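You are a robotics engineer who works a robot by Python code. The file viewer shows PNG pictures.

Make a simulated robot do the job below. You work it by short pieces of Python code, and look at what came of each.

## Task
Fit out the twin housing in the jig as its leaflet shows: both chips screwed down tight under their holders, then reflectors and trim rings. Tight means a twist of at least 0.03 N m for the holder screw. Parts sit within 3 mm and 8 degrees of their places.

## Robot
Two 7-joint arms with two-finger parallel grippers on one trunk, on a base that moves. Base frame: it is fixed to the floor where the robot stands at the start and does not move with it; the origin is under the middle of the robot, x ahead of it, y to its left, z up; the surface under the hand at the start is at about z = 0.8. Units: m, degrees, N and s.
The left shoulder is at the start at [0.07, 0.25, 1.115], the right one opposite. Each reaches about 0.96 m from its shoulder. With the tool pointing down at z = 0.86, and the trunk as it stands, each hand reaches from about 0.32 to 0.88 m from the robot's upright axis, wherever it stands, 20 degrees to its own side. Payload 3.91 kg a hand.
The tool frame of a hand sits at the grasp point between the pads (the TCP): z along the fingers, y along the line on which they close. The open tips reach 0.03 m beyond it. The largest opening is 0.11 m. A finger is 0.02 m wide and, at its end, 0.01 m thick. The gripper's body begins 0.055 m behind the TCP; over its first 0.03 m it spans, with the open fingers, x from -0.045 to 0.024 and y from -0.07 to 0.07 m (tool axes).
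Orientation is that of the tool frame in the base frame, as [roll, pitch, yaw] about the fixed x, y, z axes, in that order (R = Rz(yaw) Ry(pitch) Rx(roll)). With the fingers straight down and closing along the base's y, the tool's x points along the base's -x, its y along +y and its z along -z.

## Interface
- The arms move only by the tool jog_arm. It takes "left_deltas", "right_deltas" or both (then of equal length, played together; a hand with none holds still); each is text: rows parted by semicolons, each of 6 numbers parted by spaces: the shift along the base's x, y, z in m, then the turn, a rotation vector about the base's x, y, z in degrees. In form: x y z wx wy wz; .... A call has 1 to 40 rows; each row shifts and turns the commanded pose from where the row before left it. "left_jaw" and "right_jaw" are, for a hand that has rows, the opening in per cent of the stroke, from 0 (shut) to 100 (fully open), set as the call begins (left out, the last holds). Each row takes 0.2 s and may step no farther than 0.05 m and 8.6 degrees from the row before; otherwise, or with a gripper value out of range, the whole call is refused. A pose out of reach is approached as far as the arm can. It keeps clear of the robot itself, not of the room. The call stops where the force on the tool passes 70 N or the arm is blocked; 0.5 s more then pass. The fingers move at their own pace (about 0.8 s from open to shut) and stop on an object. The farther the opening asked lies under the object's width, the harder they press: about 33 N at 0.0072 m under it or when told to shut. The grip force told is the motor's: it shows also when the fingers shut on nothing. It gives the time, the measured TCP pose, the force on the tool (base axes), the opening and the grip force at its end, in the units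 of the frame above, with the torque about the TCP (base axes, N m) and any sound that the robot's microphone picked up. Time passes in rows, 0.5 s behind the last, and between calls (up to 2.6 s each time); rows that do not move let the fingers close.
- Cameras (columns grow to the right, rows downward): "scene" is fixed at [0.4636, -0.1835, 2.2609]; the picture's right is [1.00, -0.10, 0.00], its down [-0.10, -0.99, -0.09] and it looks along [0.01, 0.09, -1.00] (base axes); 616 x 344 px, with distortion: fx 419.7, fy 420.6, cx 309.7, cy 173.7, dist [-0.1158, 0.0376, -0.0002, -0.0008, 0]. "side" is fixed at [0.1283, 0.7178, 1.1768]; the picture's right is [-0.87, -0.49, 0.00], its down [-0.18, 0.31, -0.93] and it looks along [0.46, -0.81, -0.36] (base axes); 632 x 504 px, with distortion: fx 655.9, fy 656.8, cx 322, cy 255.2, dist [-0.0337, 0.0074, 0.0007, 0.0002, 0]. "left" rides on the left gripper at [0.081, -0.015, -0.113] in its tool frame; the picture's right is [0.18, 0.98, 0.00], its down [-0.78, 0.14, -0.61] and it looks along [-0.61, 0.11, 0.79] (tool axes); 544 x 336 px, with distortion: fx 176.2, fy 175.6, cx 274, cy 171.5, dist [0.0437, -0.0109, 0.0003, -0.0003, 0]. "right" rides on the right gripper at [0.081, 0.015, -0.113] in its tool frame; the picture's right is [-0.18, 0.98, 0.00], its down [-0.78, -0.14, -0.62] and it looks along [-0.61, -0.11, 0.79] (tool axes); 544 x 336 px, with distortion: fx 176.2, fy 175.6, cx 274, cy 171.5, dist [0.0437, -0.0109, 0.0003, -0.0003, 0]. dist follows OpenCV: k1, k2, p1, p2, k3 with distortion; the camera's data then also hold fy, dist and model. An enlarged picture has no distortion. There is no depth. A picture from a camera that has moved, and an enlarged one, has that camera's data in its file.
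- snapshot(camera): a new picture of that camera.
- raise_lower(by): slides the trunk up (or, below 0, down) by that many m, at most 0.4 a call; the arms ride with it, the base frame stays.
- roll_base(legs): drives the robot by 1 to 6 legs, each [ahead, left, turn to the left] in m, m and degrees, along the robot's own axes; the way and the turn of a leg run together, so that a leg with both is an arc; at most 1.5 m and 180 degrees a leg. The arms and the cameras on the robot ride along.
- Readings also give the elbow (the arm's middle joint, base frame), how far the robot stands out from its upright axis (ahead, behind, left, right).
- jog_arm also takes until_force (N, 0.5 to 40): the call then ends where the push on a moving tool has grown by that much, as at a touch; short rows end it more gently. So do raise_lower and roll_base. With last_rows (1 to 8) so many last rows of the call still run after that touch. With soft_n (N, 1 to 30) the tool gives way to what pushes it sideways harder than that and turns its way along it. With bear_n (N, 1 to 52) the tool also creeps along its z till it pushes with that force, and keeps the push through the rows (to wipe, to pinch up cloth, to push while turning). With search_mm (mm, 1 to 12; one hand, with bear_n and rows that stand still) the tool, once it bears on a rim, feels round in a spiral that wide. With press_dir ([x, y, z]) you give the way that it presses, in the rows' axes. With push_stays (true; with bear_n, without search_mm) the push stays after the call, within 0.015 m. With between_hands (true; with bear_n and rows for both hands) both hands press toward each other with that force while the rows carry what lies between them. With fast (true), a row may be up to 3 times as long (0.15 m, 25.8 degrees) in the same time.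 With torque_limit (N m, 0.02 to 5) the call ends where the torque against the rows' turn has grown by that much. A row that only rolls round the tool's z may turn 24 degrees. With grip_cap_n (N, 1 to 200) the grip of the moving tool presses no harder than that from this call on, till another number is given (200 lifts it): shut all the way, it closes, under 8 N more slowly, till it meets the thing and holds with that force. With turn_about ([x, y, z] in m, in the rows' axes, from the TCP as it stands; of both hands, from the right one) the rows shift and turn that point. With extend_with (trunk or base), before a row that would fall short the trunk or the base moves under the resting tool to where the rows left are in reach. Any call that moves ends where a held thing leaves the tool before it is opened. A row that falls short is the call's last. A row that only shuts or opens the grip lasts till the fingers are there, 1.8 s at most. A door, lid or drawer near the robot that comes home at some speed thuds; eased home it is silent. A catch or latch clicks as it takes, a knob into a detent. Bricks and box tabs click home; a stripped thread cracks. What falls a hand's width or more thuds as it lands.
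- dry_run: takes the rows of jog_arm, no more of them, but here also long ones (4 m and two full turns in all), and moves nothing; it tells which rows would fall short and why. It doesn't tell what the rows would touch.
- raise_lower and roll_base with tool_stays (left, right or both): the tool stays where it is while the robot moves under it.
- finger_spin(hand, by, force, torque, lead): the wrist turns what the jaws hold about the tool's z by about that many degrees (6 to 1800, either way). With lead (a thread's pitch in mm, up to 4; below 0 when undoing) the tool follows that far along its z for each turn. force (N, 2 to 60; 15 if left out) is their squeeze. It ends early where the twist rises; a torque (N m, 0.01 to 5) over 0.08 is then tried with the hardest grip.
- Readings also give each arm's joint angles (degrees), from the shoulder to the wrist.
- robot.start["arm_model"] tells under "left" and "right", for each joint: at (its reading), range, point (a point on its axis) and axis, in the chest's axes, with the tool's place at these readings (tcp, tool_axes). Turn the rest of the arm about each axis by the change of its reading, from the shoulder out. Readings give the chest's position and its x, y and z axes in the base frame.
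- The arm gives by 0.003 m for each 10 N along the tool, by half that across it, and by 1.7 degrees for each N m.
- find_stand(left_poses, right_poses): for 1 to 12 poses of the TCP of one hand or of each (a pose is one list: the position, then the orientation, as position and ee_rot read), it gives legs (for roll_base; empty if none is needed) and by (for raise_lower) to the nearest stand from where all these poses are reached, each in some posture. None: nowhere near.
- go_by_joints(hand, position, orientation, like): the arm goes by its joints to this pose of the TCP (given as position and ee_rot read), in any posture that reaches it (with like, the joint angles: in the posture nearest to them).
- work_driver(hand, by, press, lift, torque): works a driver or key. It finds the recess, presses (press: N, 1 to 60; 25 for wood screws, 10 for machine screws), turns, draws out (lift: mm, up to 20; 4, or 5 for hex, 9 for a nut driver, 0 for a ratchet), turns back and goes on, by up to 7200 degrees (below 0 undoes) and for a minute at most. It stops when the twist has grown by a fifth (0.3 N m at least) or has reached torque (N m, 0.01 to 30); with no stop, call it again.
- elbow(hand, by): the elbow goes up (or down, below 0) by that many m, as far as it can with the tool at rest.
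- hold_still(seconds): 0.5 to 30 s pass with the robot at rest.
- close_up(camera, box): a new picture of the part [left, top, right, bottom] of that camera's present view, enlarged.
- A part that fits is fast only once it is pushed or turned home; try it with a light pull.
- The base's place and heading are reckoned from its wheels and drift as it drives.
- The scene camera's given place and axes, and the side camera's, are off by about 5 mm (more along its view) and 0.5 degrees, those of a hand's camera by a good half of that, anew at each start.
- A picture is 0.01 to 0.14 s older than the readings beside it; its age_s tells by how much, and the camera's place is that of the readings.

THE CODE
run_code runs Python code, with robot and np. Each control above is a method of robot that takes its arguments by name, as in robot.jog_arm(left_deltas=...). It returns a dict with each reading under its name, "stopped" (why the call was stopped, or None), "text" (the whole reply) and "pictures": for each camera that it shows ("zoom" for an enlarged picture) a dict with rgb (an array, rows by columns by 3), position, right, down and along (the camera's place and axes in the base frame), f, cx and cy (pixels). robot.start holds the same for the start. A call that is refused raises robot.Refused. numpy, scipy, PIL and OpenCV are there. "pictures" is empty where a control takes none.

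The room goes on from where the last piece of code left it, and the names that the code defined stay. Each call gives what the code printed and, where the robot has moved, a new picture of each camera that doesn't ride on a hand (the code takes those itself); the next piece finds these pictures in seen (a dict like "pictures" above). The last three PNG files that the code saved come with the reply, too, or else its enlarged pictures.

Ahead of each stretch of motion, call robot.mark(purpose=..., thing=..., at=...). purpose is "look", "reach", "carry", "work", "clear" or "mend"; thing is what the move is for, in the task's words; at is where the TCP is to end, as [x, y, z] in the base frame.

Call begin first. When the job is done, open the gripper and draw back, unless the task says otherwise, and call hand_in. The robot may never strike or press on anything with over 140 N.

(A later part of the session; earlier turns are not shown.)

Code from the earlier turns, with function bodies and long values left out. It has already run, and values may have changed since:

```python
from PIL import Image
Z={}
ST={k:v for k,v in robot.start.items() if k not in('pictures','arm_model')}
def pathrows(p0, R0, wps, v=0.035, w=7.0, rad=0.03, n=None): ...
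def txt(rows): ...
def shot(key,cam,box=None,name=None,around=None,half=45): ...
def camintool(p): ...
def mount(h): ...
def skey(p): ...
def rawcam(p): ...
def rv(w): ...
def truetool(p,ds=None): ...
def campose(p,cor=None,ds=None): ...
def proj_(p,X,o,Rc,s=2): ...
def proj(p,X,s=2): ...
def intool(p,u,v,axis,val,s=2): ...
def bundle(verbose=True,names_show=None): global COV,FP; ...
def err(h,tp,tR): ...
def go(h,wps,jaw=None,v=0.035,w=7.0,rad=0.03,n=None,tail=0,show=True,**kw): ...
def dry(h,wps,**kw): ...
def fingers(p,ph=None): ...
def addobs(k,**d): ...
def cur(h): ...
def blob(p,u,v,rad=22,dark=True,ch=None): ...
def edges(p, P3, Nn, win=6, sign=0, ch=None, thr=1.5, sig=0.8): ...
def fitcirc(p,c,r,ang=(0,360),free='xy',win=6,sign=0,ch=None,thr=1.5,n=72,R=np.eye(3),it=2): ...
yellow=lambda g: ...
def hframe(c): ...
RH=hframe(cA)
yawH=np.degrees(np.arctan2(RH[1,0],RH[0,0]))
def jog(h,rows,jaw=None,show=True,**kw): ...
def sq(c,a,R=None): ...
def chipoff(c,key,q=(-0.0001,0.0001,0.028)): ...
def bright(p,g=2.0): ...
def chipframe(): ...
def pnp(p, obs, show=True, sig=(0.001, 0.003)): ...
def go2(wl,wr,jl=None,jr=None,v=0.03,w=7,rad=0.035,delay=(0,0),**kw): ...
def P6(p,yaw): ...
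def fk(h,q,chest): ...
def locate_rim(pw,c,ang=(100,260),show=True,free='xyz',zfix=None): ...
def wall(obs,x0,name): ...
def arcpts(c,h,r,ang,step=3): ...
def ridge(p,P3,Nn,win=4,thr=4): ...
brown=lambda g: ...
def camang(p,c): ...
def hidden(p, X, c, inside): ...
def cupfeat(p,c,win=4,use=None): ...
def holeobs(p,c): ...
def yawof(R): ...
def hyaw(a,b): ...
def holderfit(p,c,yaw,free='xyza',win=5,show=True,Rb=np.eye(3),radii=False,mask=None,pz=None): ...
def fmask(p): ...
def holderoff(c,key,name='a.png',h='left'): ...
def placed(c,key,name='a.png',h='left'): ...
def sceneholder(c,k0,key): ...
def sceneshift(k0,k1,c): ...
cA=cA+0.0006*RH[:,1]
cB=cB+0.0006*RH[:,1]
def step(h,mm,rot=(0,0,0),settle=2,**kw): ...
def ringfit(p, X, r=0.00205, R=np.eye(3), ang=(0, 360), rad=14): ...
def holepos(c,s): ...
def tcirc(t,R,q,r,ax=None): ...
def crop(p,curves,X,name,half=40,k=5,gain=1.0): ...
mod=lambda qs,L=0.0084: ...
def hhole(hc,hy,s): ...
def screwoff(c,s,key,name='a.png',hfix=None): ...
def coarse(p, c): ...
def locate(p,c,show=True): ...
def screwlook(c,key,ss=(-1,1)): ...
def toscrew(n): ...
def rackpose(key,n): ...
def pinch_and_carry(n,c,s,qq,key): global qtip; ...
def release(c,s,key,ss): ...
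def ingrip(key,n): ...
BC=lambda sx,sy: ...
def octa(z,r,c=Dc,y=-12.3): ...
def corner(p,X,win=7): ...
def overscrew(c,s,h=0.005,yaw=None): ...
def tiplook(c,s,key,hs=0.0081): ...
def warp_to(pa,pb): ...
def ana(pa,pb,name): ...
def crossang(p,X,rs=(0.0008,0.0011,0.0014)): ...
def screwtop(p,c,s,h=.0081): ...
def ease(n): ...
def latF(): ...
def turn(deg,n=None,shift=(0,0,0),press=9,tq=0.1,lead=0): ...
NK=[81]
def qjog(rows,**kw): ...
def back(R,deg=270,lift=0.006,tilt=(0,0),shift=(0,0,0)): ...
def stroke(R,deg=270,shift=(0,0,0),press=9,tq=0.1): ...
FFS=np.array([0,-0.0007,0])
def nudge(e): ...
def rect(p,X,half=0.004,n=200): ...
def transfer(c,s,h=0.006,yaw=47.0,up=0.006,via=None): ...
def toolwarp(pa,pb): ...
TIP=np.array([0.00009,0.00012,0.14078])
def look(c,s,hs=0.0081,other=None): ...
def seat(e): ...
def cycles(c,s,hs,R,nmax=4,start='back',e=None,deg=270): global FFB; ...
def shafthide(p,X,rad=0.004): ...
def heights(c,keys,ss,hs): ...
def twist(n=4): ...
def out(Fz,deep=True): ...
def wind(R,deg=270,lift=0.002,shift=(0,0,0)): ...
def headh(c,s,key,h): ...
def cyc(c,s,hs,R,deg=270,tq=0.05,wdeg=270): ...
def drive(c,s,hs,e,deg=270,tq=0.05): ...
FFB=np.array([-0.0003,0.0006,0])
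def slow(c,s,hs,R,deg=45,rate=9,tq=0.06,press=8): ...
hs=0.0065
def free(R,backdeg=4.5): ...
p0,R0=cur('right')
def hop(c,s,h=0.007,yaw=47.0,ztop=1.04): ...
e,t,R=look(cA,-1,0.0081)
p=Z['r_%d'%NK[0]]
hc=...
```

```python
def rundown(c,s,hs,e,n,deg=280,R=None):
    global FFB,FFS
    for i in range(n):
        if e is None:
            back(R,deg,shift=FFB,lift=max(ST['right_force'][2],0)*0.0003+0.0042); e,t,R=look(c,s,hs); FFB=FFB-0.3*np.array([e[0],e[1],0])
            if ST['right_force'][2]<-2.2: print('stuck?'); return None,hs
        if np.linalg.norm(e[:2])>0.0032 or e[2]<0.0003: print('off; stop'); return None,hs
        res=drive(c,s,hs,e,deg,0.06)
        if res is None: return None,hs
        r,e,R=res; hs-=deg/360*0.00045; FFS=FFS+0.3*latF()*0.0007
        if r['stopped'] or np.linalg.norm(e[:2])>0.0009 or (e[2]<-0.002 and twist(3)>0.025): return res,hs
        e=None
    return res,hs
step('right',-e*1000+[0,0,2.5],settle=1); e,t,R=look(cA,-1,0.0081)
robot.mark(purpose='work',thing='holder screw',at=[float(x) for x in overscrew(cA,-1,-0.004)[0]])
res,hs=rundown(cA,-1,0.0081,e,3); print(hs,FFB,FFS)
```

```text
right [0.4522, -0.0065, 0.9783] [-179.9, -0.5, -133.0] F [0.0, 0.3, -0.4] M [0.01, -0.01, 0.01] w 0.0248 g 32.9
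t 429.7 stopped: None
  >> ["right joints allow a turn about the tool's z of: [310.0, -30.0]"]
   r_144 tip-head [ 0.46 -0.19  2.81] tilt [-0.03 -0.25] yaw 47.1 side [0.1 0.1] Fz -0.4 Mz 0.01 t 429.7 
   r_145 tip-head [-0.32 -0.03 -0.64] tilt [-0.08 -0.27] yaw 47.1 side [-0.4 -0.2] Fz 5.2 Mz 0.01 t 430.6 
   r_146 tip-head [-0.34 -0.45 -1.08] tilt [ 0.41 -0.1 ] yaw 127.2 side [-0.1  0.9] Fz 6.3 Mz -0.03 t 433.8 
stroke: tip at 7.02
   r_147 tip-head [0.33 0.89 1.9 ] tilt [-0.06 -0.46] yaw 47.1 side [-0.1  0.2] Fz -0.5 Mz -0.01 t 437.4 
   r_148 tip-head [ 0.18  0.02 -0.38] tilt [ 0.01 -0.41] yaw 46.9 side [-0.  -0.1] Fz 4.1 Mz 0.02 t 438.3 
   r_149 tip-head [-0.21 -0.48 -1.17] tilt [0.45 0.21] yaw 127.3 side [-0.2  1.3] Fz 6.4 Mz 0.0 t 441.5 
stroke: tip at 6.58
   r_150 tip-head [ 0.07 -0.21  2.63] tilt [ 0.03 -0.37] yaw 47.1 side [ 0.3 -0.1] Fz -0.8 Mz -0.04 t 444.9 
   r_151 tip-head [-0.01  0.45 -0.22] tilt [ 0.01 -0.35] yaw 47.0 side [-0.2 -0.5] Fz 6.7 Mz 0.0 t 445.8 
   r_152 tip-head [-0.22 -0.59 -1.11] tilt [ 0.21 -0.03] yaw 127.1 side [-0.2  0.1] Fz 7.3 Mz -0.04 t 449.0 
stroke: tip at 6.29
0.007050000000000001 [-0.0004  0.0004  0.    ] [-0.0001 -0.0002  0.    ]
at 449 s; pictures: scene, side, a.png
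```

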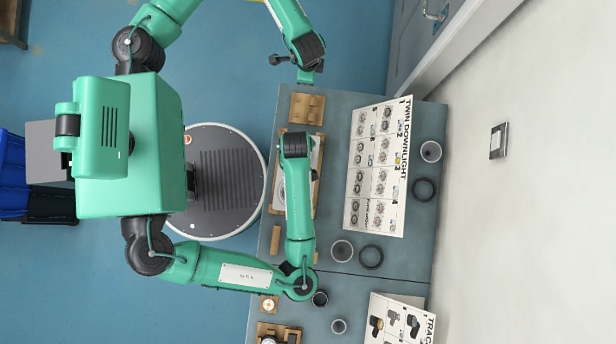

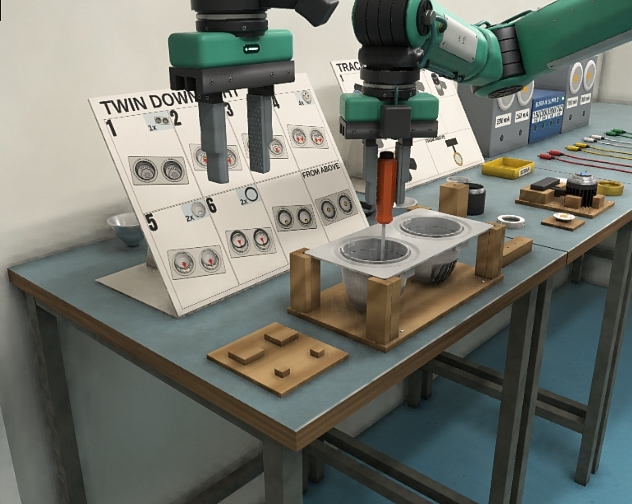

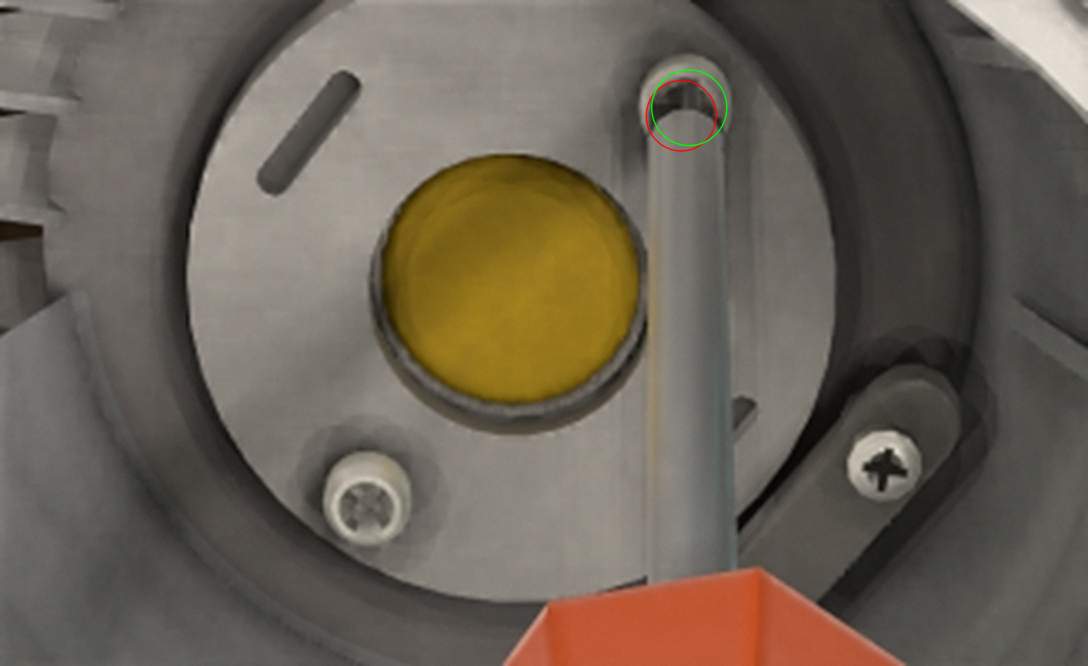

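```python
res,hs=rundown(cA,-1,hs,None,2,R=res[2]); print(hs,FFB,FFS)
```

```text
r_153 tip-head [ 0.19 -0.37  2.8 ] tilt [-0.22 -0.16] yaw 47.3 side [-0.1 -0.1] Fz -0.8 Mz -0.01 t 452.5 
   r_154 tip-head [-0.51 -0.37 -0.56] tilt [-0.22 -0.08] yaw 47.1 side [0.2 0. ] Fz 2.8 Mz 0.03 t 453.3 
   r_155 tip-head [-0.48 -0.37 -1.22] tilt [ 0.41 -0.21] yaw 127.3 side [ 0.3 -0.6] Fz 7.1 Mz 0.03 t 456.5 
stroke: tip at 5.83
   r_156 tip-head [-0.47 -0.14  1.85] tilt [ 0.17 -0.33] yaw 47.3 side [ 0.1 -0.1] Fz -0.8 Mz -0.01 t 460.0 
   r_157 tip-head [-0.75  0.84 -0.3 ] tilt [ 0.19 -0.32] yaw 47.2 side [ 0.1 -0.4] Fz 3.3 Mz -0.01 t 460.9 
   r_158 tip-head [-0.82  0.78 -0.23] tilt [-0.15 -0.06] yaw 47.1 side [-1.3  1.2] Fz 2.2 Mz -0.02 t 461.7 
   r_159 tip-head [ 0.12 -0.39 -0.54] tilt [-0.23 -0.14] yaw 47.1 side [-1.8  0.9] Fz 2.1 Mz 0.0 t 462.5 
   r_160 tip-head [-0.16 -0.7  -1.26] tilt [-0.18  0.02] yaw 127.4 side [-1.6  0.3] Fz 7.4 Mz 0.01 t 465.7 
stroke: tip at 5.44
0.0063500000000000015 [-0.0003  0.0005  0.    ] [-0.0004 -0.0003  0.    ]
at 466 s; pictures: scene, side, a.png
```

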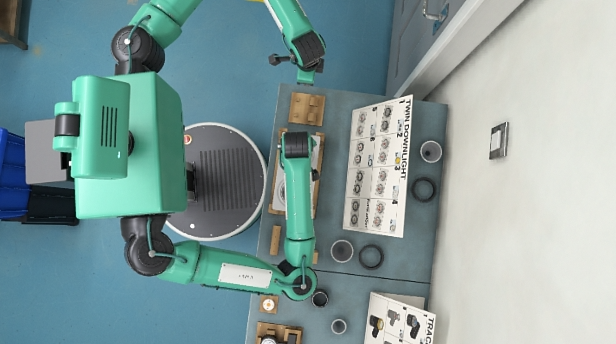

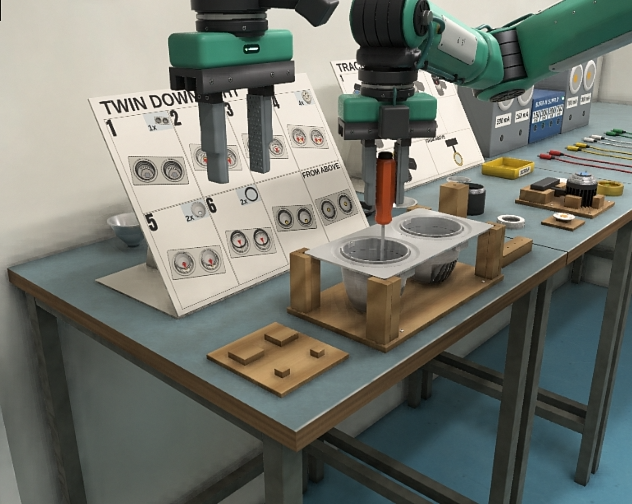

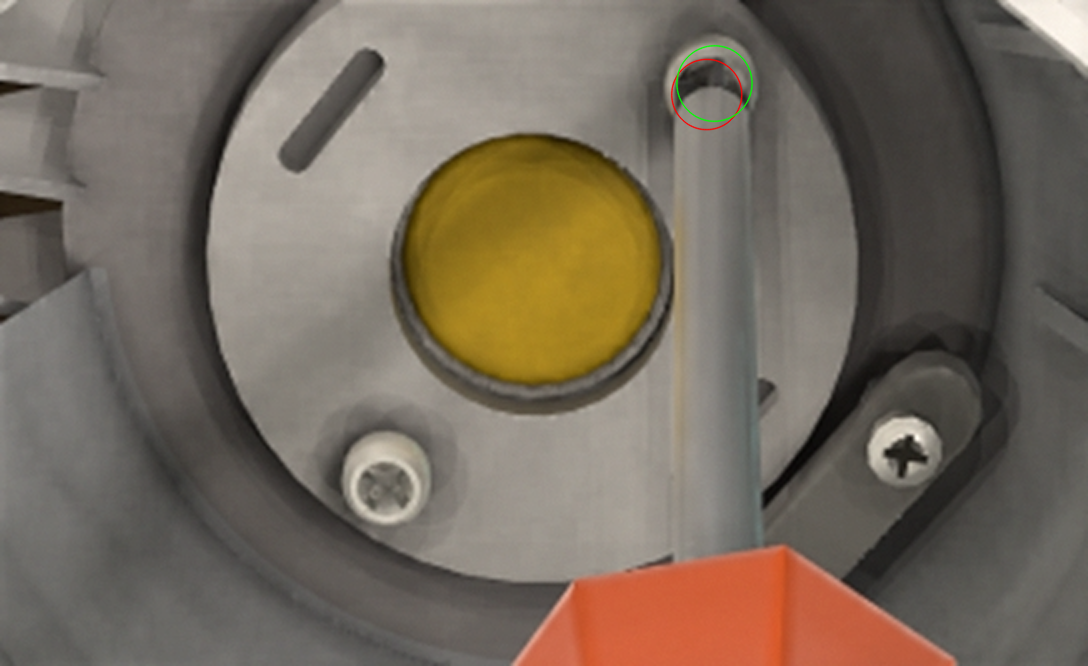

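```python
def final(c,s,R,hs=0.0065,wdeg=283):
    back(R,wdeg,shift=FFB,lift=max(ST['right_force'][2],0)*0.0003+0.0042); e,t,R=look(c,s,hs)
    if ST['right_force'][2]<-2.2 or np.linalg.norm(e[:2])>0.0032 or e[2]<0.0003: print('off'); return None
    seat(e); e,t,R=look(c,s,hs)
    for k in range(2):
        if 0.00085<np.linalg.norm(e[:2])<0.0018 and e[2]>-0.0015: nudge(e); e,t,R=look(c,s,hs)
    if np.linalg.norm(e[:2])>0.00085: print('not seated'); return None
    r,e,R=slow(c,s,hs,R,240,11,tq=0.06,press=8); tw=twist(3); return r,e,R
res=final(cA,-1,res[2]); print(ST["right joints allow a turn about the tool's z of"])
```

```text
r_161 tip-head [ 0.24 -1.04  1.84] tilt [-0.1  -0.42] yaw 49.9 side [0.1 0.1] Fz 0.7 Mz -0.04 t 469.2 
   r_162 tip-head [ 0.18  0.29 -0.36] tilt [ 0.01 -0.46] yaw 49.9 side [ 0.1 -0.6] Fz 3.6 Mz -0.05 t 470.1 
   r_163 tip-head [ 0.65 -1.35 -0.75] tilt [ 0.64 -0.31] yaw 170.2 side [-0.1 -1.1] Fz 9.2 Mz -0.02 t 477.1 
   tip at 5.75
   twist -0.018 +- 0.018  Fz 9.5 sd 0.3
[80.0, -270.0]
at 478 s; pictures: scene, side, a.png
```

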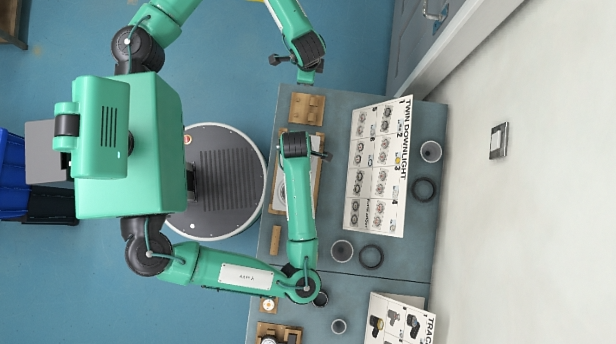

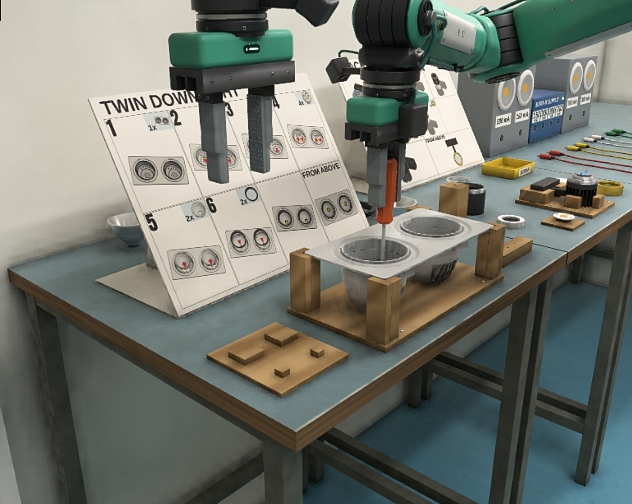

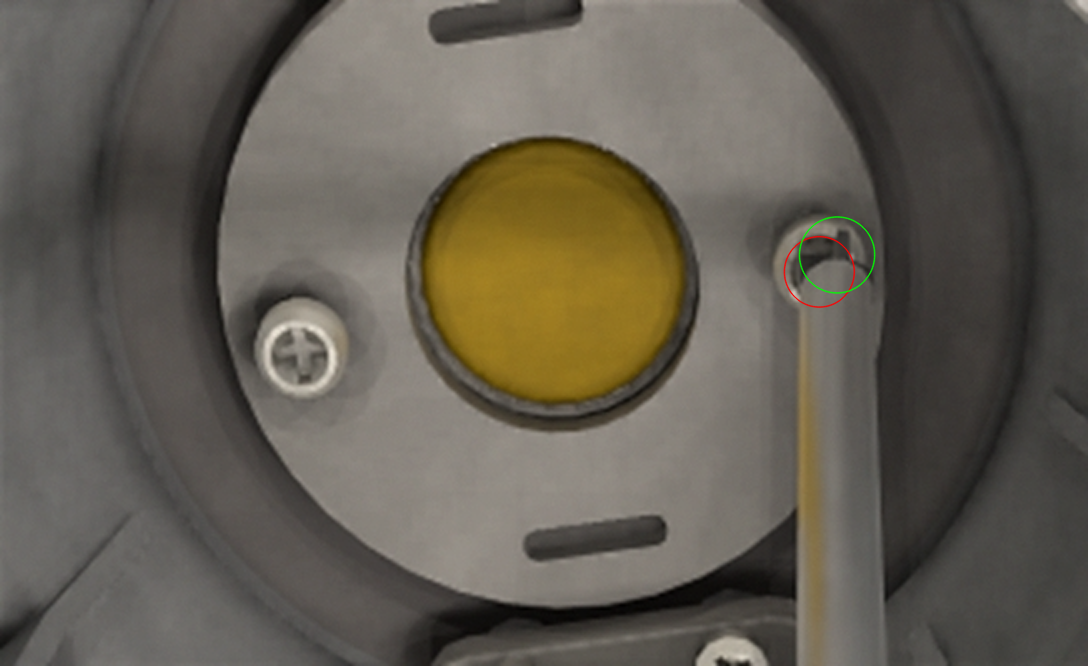

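```python
R=res[2]; hs=0.0065
back(R,200,shift=FFB*0.7+np.array([-0.0004,0.0003,0]),lift=0.0085); e,t,R=look(cA,-1,hs)
p=Z['r_%d'%NK[0]]; X=holepos(cA,-1)+[0,0,hs]
Image.fromarray(np.clip(rect(p,X,n=600)*1.5,0,255).astype(np.uint8)).save('b.png')
```

```text
r_164 tip-head [ 0.54 -1.88  4.75] tilt [-0.02 -0.26] yaw 10.3 side [-0.1  0.2] Fz -0.6 Mz 0.0 t 480.7
at 481 s; pictures: scene, side, a.png, b.png
```

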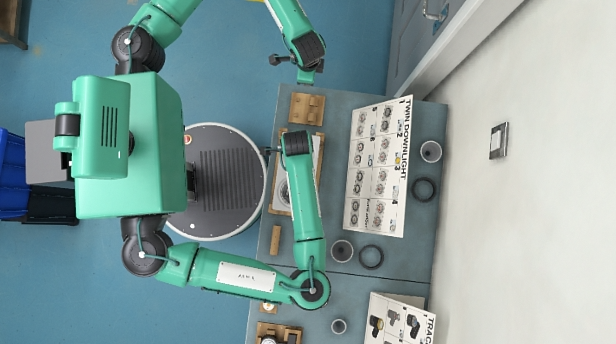

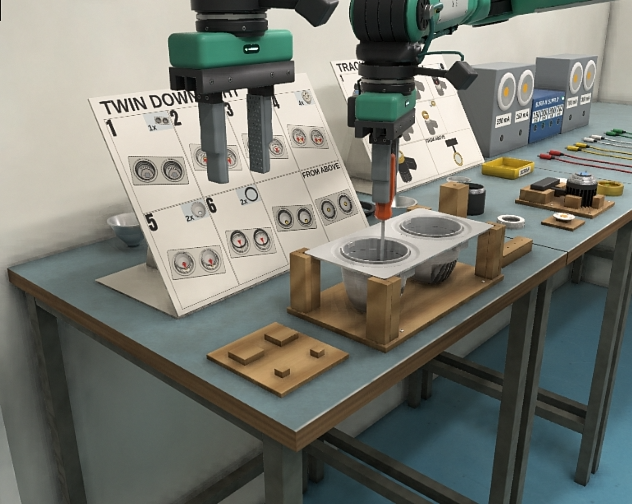

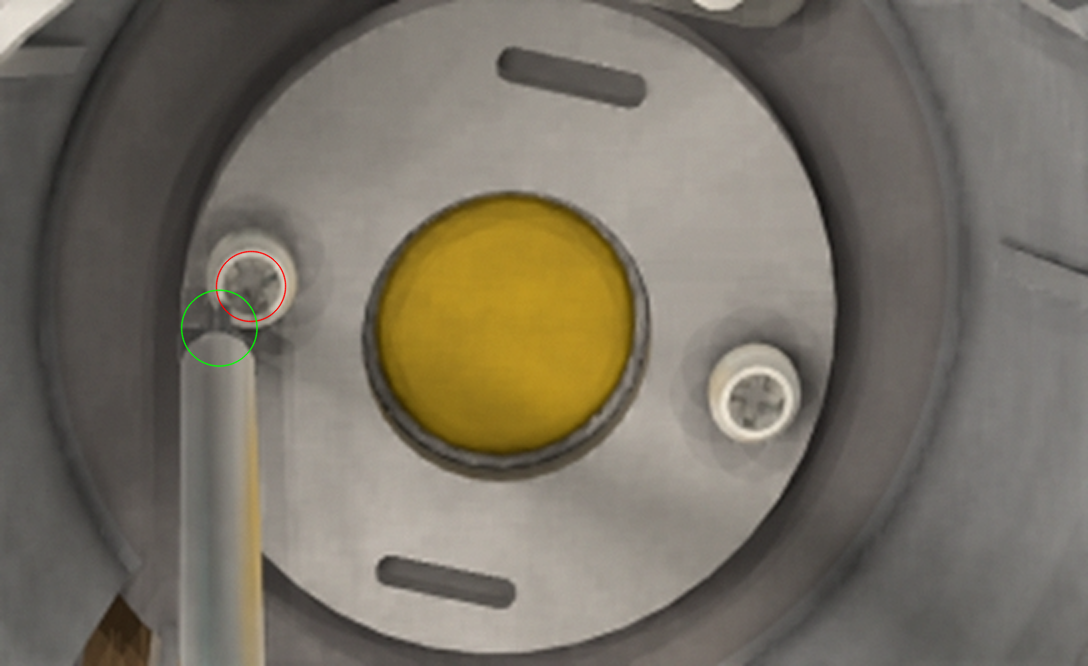

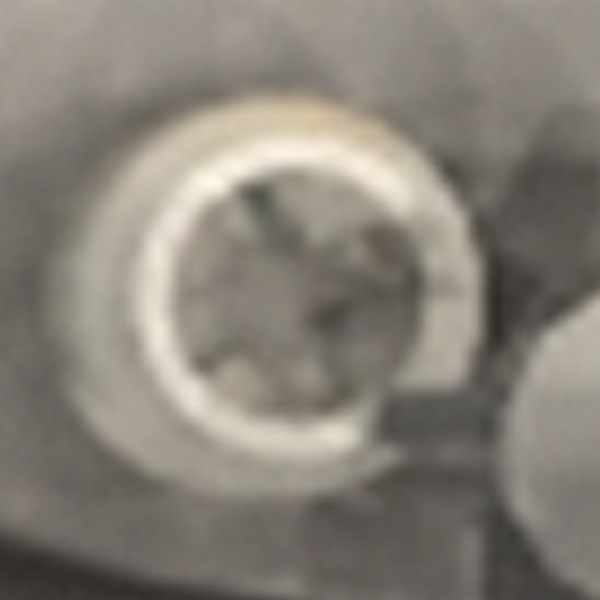

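```python
step('right',-e*1000+[0,0,1.5],settle=1); e,t,R=look(cA,-1,hs)
seat(e); e,t,R=look(cA,-1,hs)
if np.linalg.norm(e[:2])<0.00085:
    FFS=np.zeros(3)
    n=8; rows=np.zeros((n,6)); rows[:,5]=-8.5; rows[0,:3]=latF()*0.0005-np.array([e[0],e[1],0])*0.7
    r=qjog(rows,bear_n=10,torque_limit=0.08,turn_about=[float(x) for x in R@TIP]); e,t,R=look(cA,-1,hs); print('tip at',(hs+e[2])*1000); twist(2)
```

```text
right [0.4513, -0.0065, 0.9754] [-179.7, -0.3, -170.0] F [-0.3, 0.7, -0.6] M [-0.01, 0.02, 0.0] w 0.0248 g 32.9
t 481.6 stopped: None
  >> ["right joints allow a turn about the tool's z of: [280.0, -70.0]"]
   r_165 tip-head [0.39 0.1  1.46] tilt [-0.07 -0.26] yaw 10.0 side [-0.1 -0.1] Fz -0.6 Mz 0.0 t 481.6 
   r_166 tip-head [-0.7   0.03 -1.06] tilt [-0.31 -0.27] yaw 10.1 side [-0.8  0.1] Fz 10.4 Mz -0.01 t 483.1 MOVING
   r_167 tip-head [-0.11  0.76 -2.4 ] tilt [-0.24  0.34] yaw -58.0 side [-0.6  1.1] Fz 5.5 Mz 0.05 t 488.1 MOVING
tip at 4.096601327448873
   twist 0.037 +- 0.013  Fz 7.3 sd 3.8
at 492 s; pictures: scene, side, a.png
```

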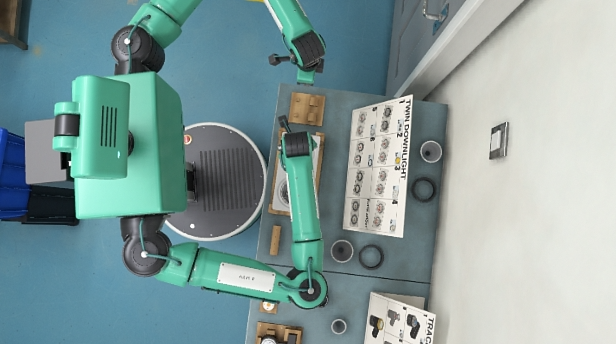

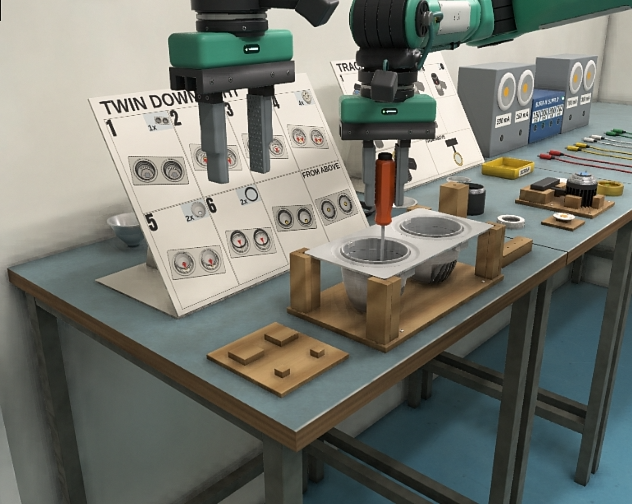

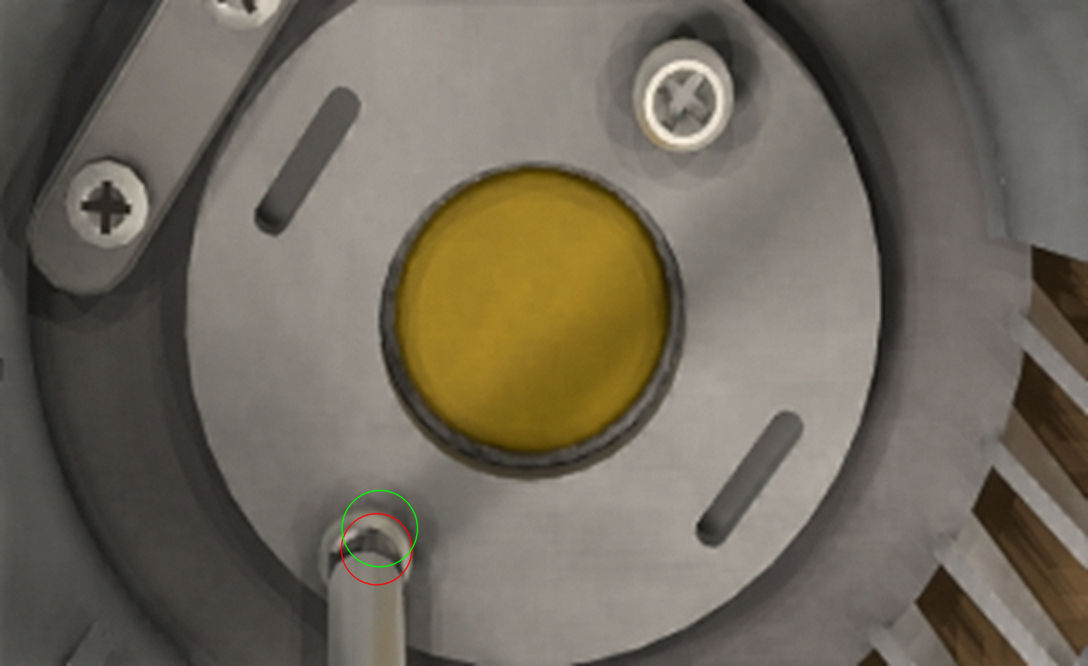

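```python
for i in range(2):
    r,e,R=slow(cA,-1,hs,R,45,5,tq=0.12,press=4); tw=twist(5)
    if r['stopped'] or tw>0.06: break
```

```text
r_168 tip-head [ 0.5   0.61 -2.37] tilt [-0.03  0.86] yaw -102.6 side [-0.5  0.6] Fz 9.5 Mz 0.08 t 499.2 MOVING
   tip at 4.13
   twist 0.035 +- 0.015  Fz 5.2 sd 5.0
   r_169 tip-head [ 0.69  0.07 -2.38] tilt [0.45 0.3 ] yaw -147.7 side [1.4 1.2] Fz -1.7 Mz 0.12 t 507.9 MOVING
   tip at 4.12
   twist 0.047 +- 0.018  Fz -1.2 sd 1.1
at 513 s; pictures: scene, side, a.png
```

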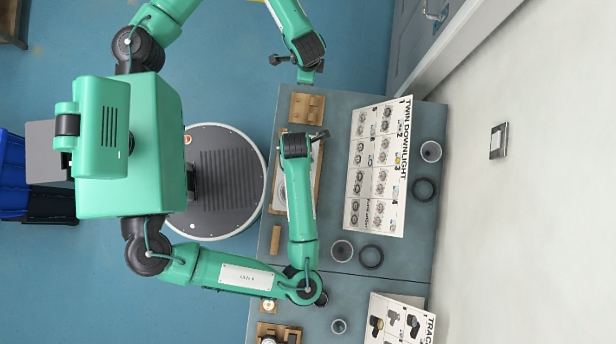

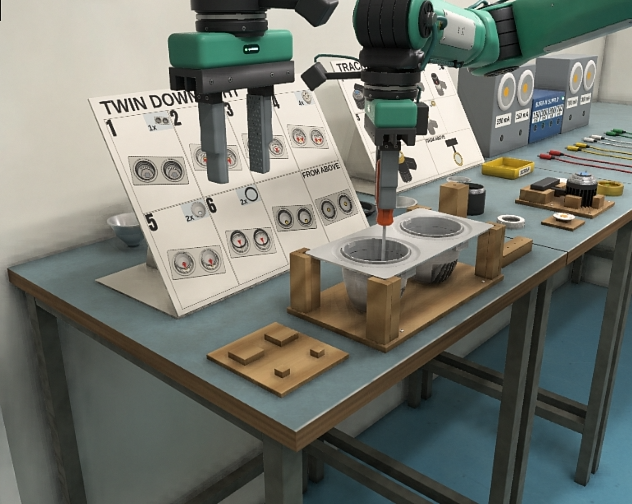

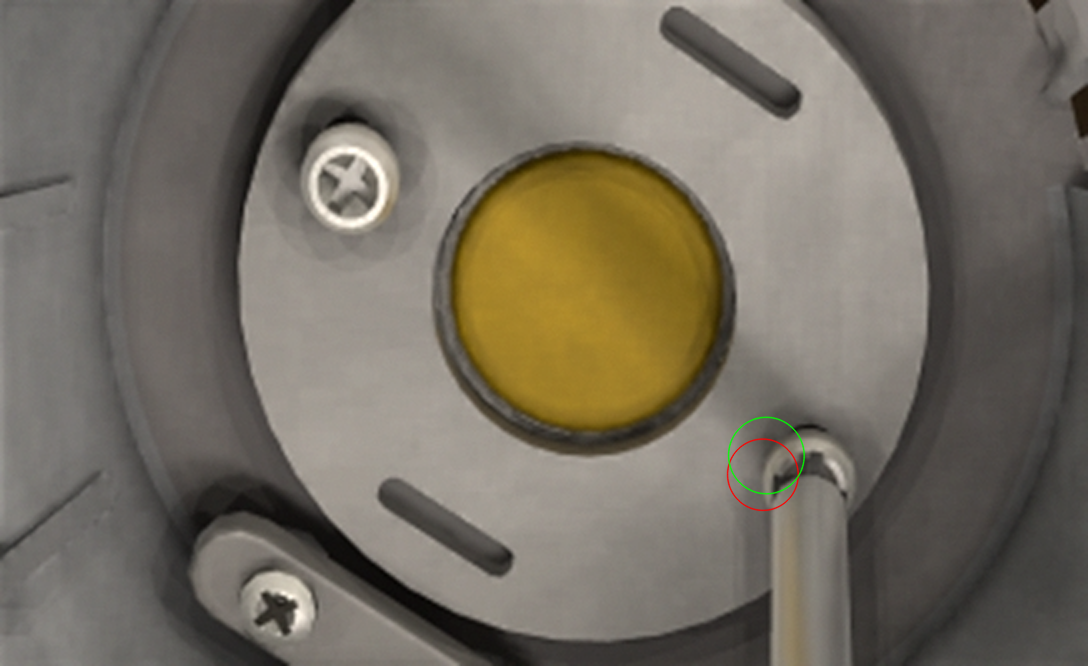

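```python
robot.mark(purpose='clear',thing='holder screw',at=[float(x) for x in cur('right')[0]+[0,0,0.003]])
ST['right_force']=[0,0,3.0]
ok=free(R); e,t,R=look(cA,-1,hs)
if ok and e[2]>-0.001:
    transfer(cA,1,h=0.003,up=0.003)
    e,t,R=look(cA,1,0.0081); p=Z['r_%d'%NK[0]]
    hc,hy,m=holderfit(p,cA+[0,0,.0039],yawH,free='xy',mask=lambda X:shafthide(p,X)|hidden(p,X,cA,True)|np.any([np.linalg.norm((X-holepos(cA,s))[:,:2],axis=1)<0.0045 for s in(-1,1)],0)); print(np.round(RH.T@(hc-cA)*1000,2))
    X,sc=screwtop(p,cA,-1,.0064); print(np.round(RH.T@(X-holepos(cA,-1))*1000,2)); Image.fromarray(np.clip(rect(p,X,n=600)*1.4,0,255).astype(np.uint8)).save('b.png')
```

```text
lifted, Fz -0.6 Mz -0.02 [-179.9, -0.4, 36.4]
   r_170 tip-head [-0.67 -0.02  1.12] tilt [0.25 0.36] yaw -143.4 side [-0.1 -0.1] Fz -0.6 Mz -0.02 t 518.5 
every row is in reach
right [0.457, 0.0225, 0.9794] [-179.9, -0.2, -133.1] F [-0.3, -0.5, 0.2] M [0.0, 0.02, 0.03] w 0.0248 g 32.7
t 520.8 stopped: None
  >> ["right joints allow a turn about the tool's z of: [310.0, -40.0]"]
   r_171 tip-head [0.07 0.14 4.37] tilt [ 0.03 -0.02] yaw 47.2 side [-0.1  0. ] Fz 0.2 Mz 0.03 t 520.8 
holder [0.4538 0.0103 0.8288] yaw -12.17 [19.81  8.72  1.58] n 99 med 0.78
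[0.66 0.81 3.9 ]
[0.07 0.08 6.4 ]
at 521 s; pictures: scene, side, a.png, b.png
```

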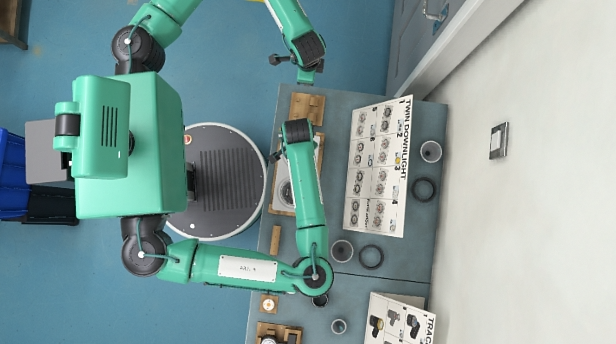

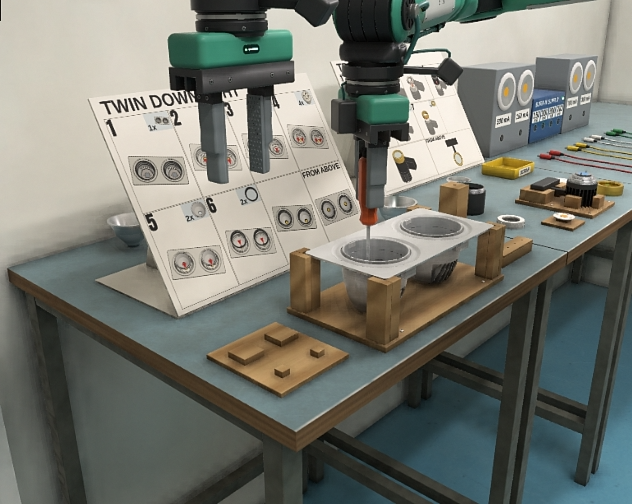

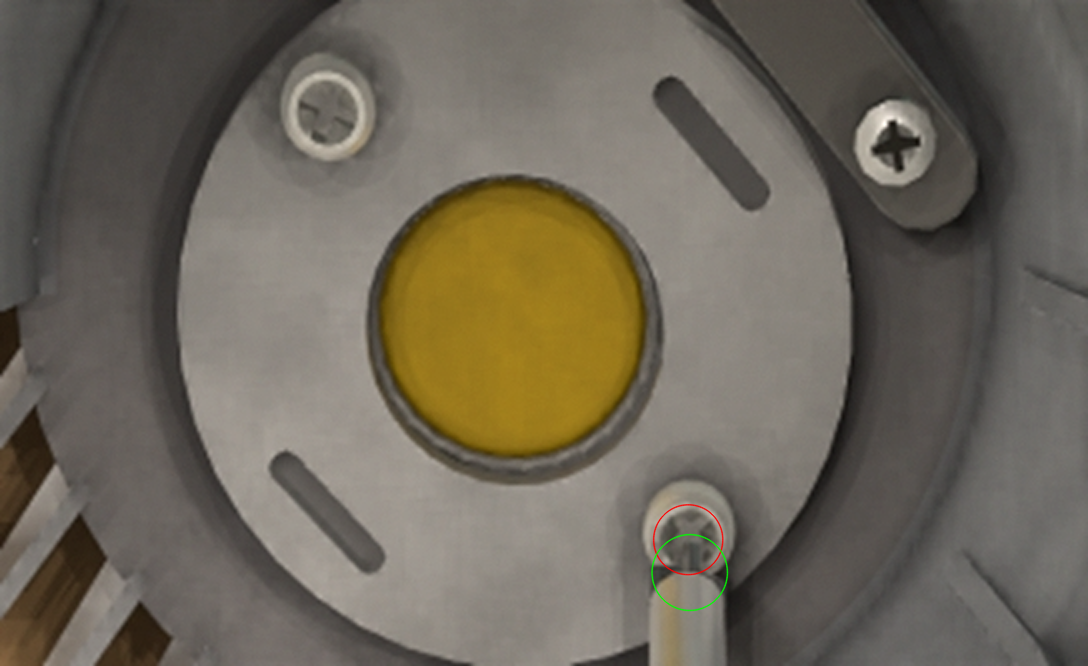

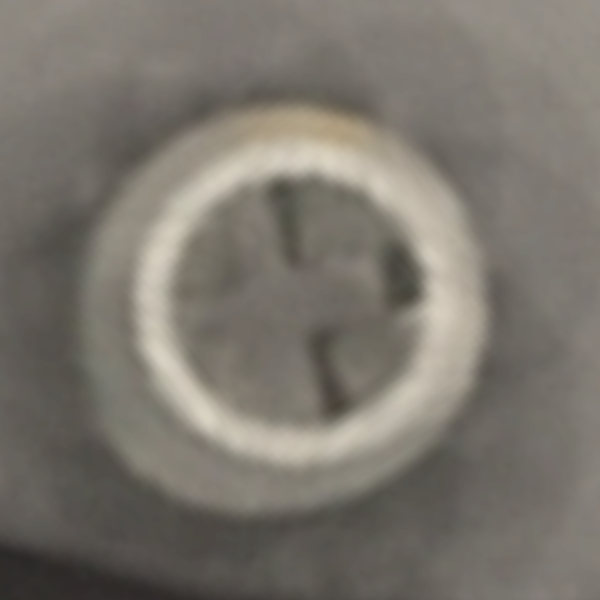

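```python
robot.mark(purpose='work',thing='holder screw',at=[float(x) for x in overscrew(cA,1,-0.004)[0]])
FFS=np.array([-0.0002,-0.0002,0])
res,hs=rundown(cA,1,0.0081,e,5); print(hs,FFB,FFS)
```

```text
r_172 tip-head [ 0.81  0.87 -0.24] tilt [ 0.03 -0.13] yaw 47.0 side [-0.1 -0.6] Fz 5.1 Mz -0.03 t 521.6 
   r_173 tip-head [ 0.71  0.82 -0.3 ] tilt [0.44 0.14] yaw 47.0 side [1.4 0.9] Fz 1.7 Mz 0.0 t 522.4 
   r_174 tip-head [-0.59 -0.54 -0.53] tilt [0.43 0.3 ] yaw 47.0 side [0.9 1.2] Fz 2.4 Mz 0.03 t 523.2 
   r_175 tip-head [ 0.15 -0.64 -1.16] tilt [0.1  0.53] yaw 127.0 side [0.1 1. ] Fz 6.5 Mz -0.01 t 526.4 
stroke: tip at 6.94
   r_176 tip-head [-1.39 -0.39  2.42] tilt [ 0.2  -0.08] yaw 47.1 side [0.1 0. ] Fz -0.6 Mz 0.01 t 530.1 
   r_177 tip-head [ 0.6   0.53 -0.22] tilt [0.34 0.04] yaw 47.0 side [-0.1  0.2] Fz 2.8 Mz 0.02 t 531.0 
   r_178 tip-head [-0.11  0.2  -0.59] tilt [-0.2  -0.09] yaw 127.3 side [-0.6 -0.6] Fz 6.5 Mz -0.02 t 534.2 
stroke: tip at 7.16
   r_179 tip-head [0.65 0.42 2.78] tilt [ 0.02 -0.08] yaw 47.2 side [-0.1  0. ] Fz -1.4 Mz 0.03 t 537.6 
   r_180 tip-head [-0.19 -0.07 -0.68] tilt [ 0.01 -0.14] yaw 46.9 side [-0.1 -0.5] Fz 3.1 Mz 0.0 t 538.4 
   r_181 tip-head [ 0.07 -0.73 -1.15] tilt [ 0.14 -0.15] yaw 127.0 side [ 0.4 -0.6] Fz 6.5 Mz 0.02 t 541.7 
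stroke: tip at 6.25
   r_182 tip-head [-0.95 -0.81  1.56] tilt [ 0.22 -0.12] yaw 46.9 side [ 0.1 -0.1] Fz -0.3 Mz -0.05 t 545.3 
   r_183 tip-head [ 0.62  0.35 -0.33] tilt [ 0.16 -0.15] yaw 46.7 side [-0.6 -0.1] Fz 1.6 Mz 0.0 t 546.2 
   r_184 tip-head [ 0.14  0.13 -0.34] tilt [ 0.06 -0.19] yaw 127.2 side [ 0.9 -0.6] Fz 6.7 Mz 0.01 t 549.4 
stroke: tip at 6.71
   r_185 tip-head [1.32 0.66 2.94] tilt [ 0.   -0.06] yaw 46.8 side [-0.  0.] Fz -2.1 Mz -0.03 t 553.1 
   r_186 tip-head [ 0.21  0.72 -0.45] tilt [ 0.08 -0.1 ] yaw 46.7 side [-0.1 -0.4] Fz 3.8 Mz 0.02 t 553.9 
   r_187 tip-head [-0.69  0.04 -0.7 ] tilt [ 0.21 -0.03] yaw 127.3 side [-0.3 -0.6] Fz 7.0 Mz 0.01 t 557.2 
stroke: tip at 6.00
0.0063500000000000015 [-0.0002  0.0006  0.    ] [-0.0001 -0.0005  0.    ]
at 557 s; pictures: scene, side, a.png
```

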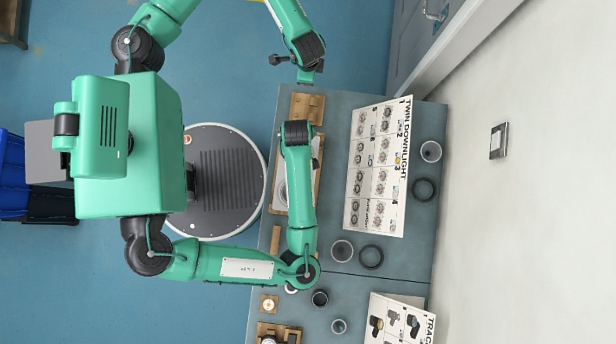

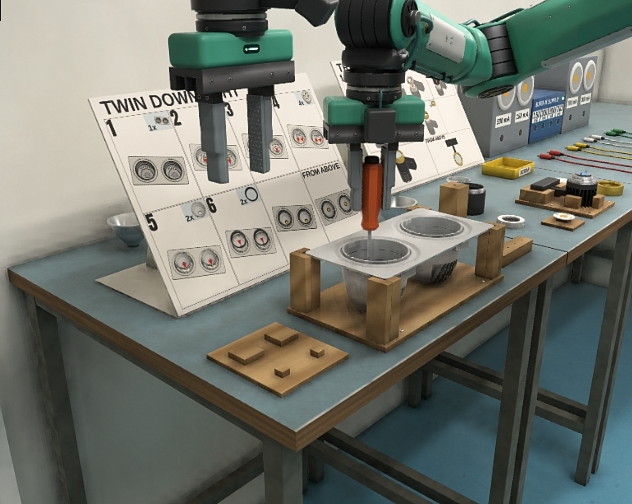

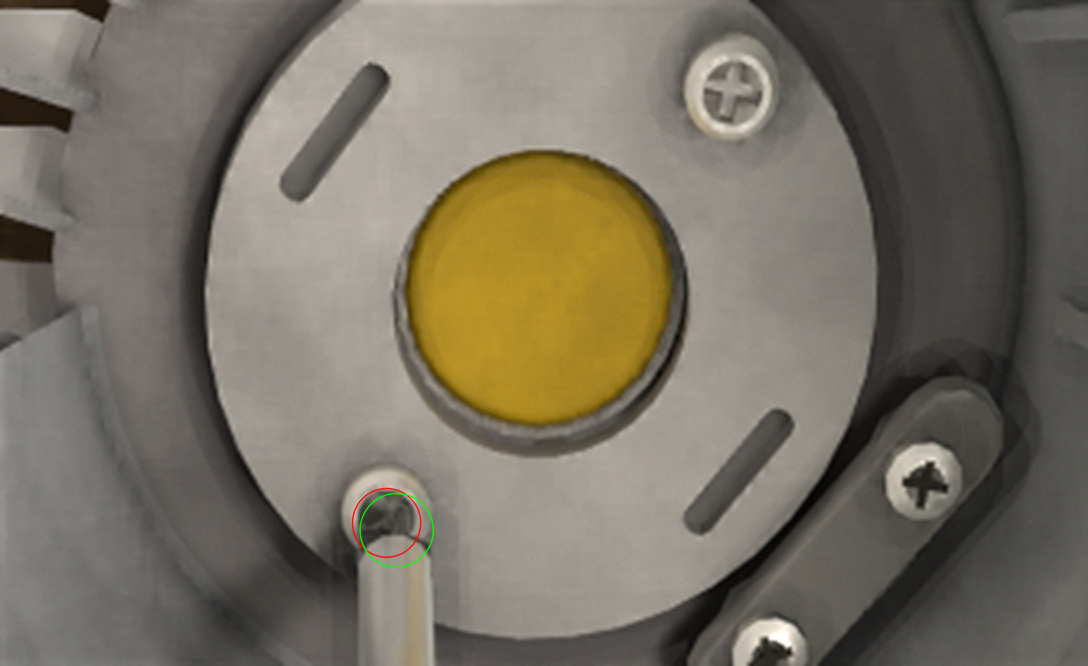

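```python
TIP=np.array([-0.00057,-0.00021,0.14078])
hs=0.0066; e,t,R=look(cA,1,hs)
back(R,283,shift=FFB-np.array([e[0],e[1],0])*0.5,lift=max(ST['right_force'][2],0)*0.0003+0.004); e,t,R=look(cA,1,hs)
if np.linalg.norm(e[:2])<0.0032 and e[2]>0.0003:
    seat(e); e,t,R=look(cA,1,hs)
    if np.linalg.norm(e[:2])<0.0009:
        n=12; rows=np.zeros((n,6)); rows[:,5]=-11.25; rows[0,:3]=latF()*0.0005-np.array([e[0],e[1],0])*0.7
        r=qjog(rows,bear_n=10,torque_limit=0.07,turn_about=[float(x) for x in R@TIP]); e,t,R=look(cA,1,hs); print('tip at',(hs+e[2])*1000)
```

```text
r_188 tip-head [-0.86  0.78 -0.65] tilt [ 0.19 -0.02] yaw 127.3 side [-0.3 -0.6] Fz 7.0 Mz 0.01 t 557.2 
   r_189 tip-head [-0.57  0.77  2.06] tilt [0.08 0.12] yaw 49.9 side [-0.1  0.1] Fz -1.1 Mz 0.0 t 560.6 
   r_190 tip-head [ 0.63 -0.24 -0.9 ] tilt [0.14 0.09] yaw 49.7 side [ 0.1 -0.1] Fz 1.9 Mz 0.0 t 561.5 
   r_191 tip-head [ 0.28  0.22 -2.38] tilt [ 0.17 -0.16] yaw -85.0 side [-0.1 -0.8] Fz 6.5 Mz 0.02 t 565.6 
tip at 4.216906932101921
at 566 s; pictures: scene, side, a.png
```

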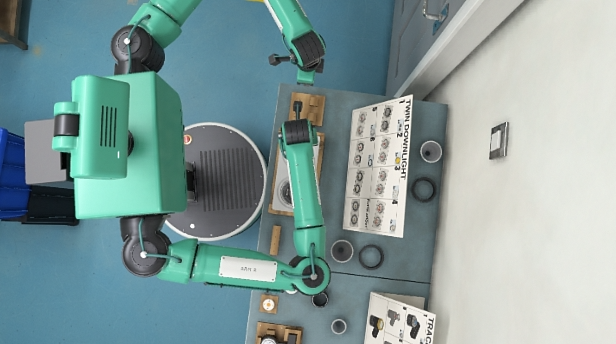

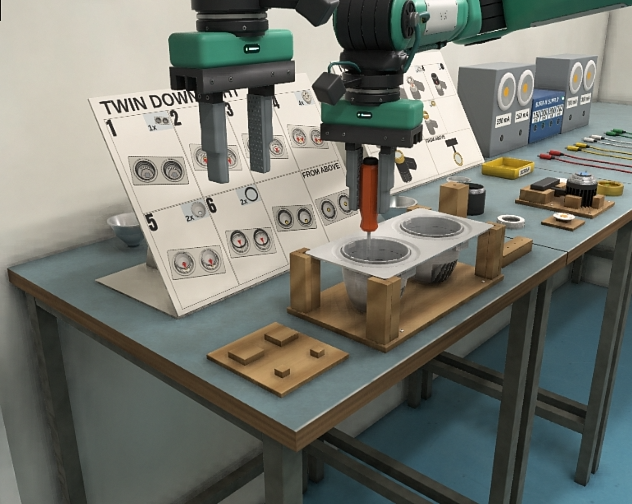

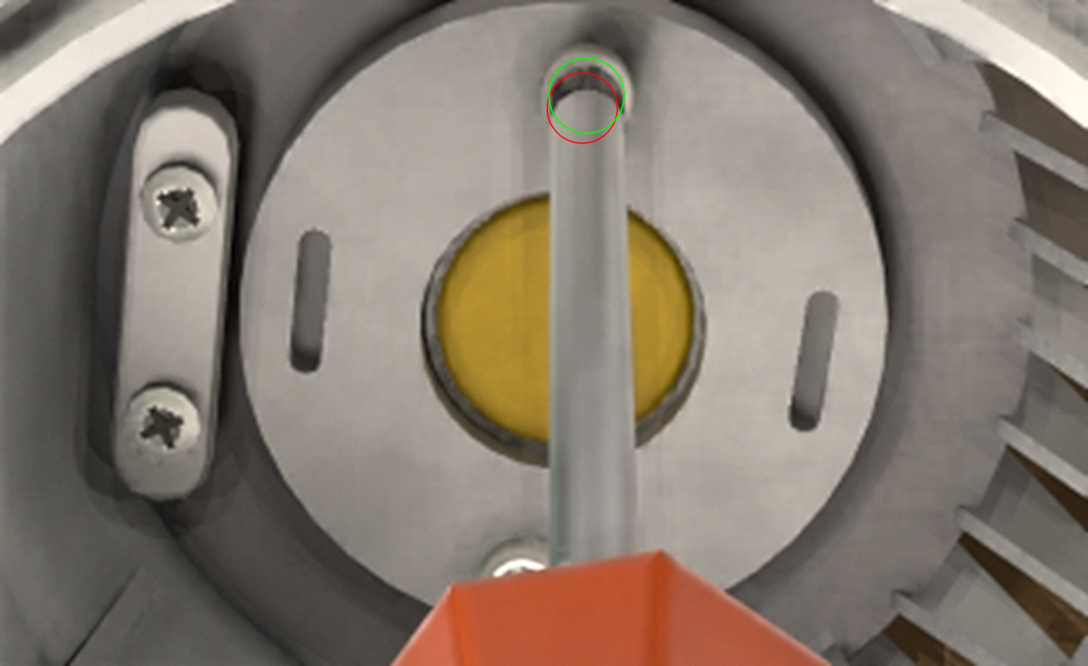

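```python
FFS=np.zeros(3)
for i,dg in enumerate((60,40,35,30)):
    r,e,R=slow(cA,1,hs,R,dg,6,tq=0.12,press=5); tw=twist(5)
    if r['stopped'] or tw>0.058: break
```

```text
r_192 tip-head [ 0.47 -0.02 -2.38] tilt [-0.11 -0.21] yaw -144.8 side [-0.9  0.1] Fz 5.1 Mz 0.08 t 568.0 
   tip at 4.22
   twist 0.052 +- 0.007  Fz 4.8 sd 0.5
   r_193 tip-head [ 0.54 -0.16 -2.45] tilt [ 0.19 -0.11] yaw 175.5 side [0.1 0. ] Fz 2.0 Mz 0.08 t 572.2 
   tip at 4.15
   twist 0.087 +- 0.007  Fz 2.8 sd 0.6
at 574 s; pictures: scene, side, a.png
```

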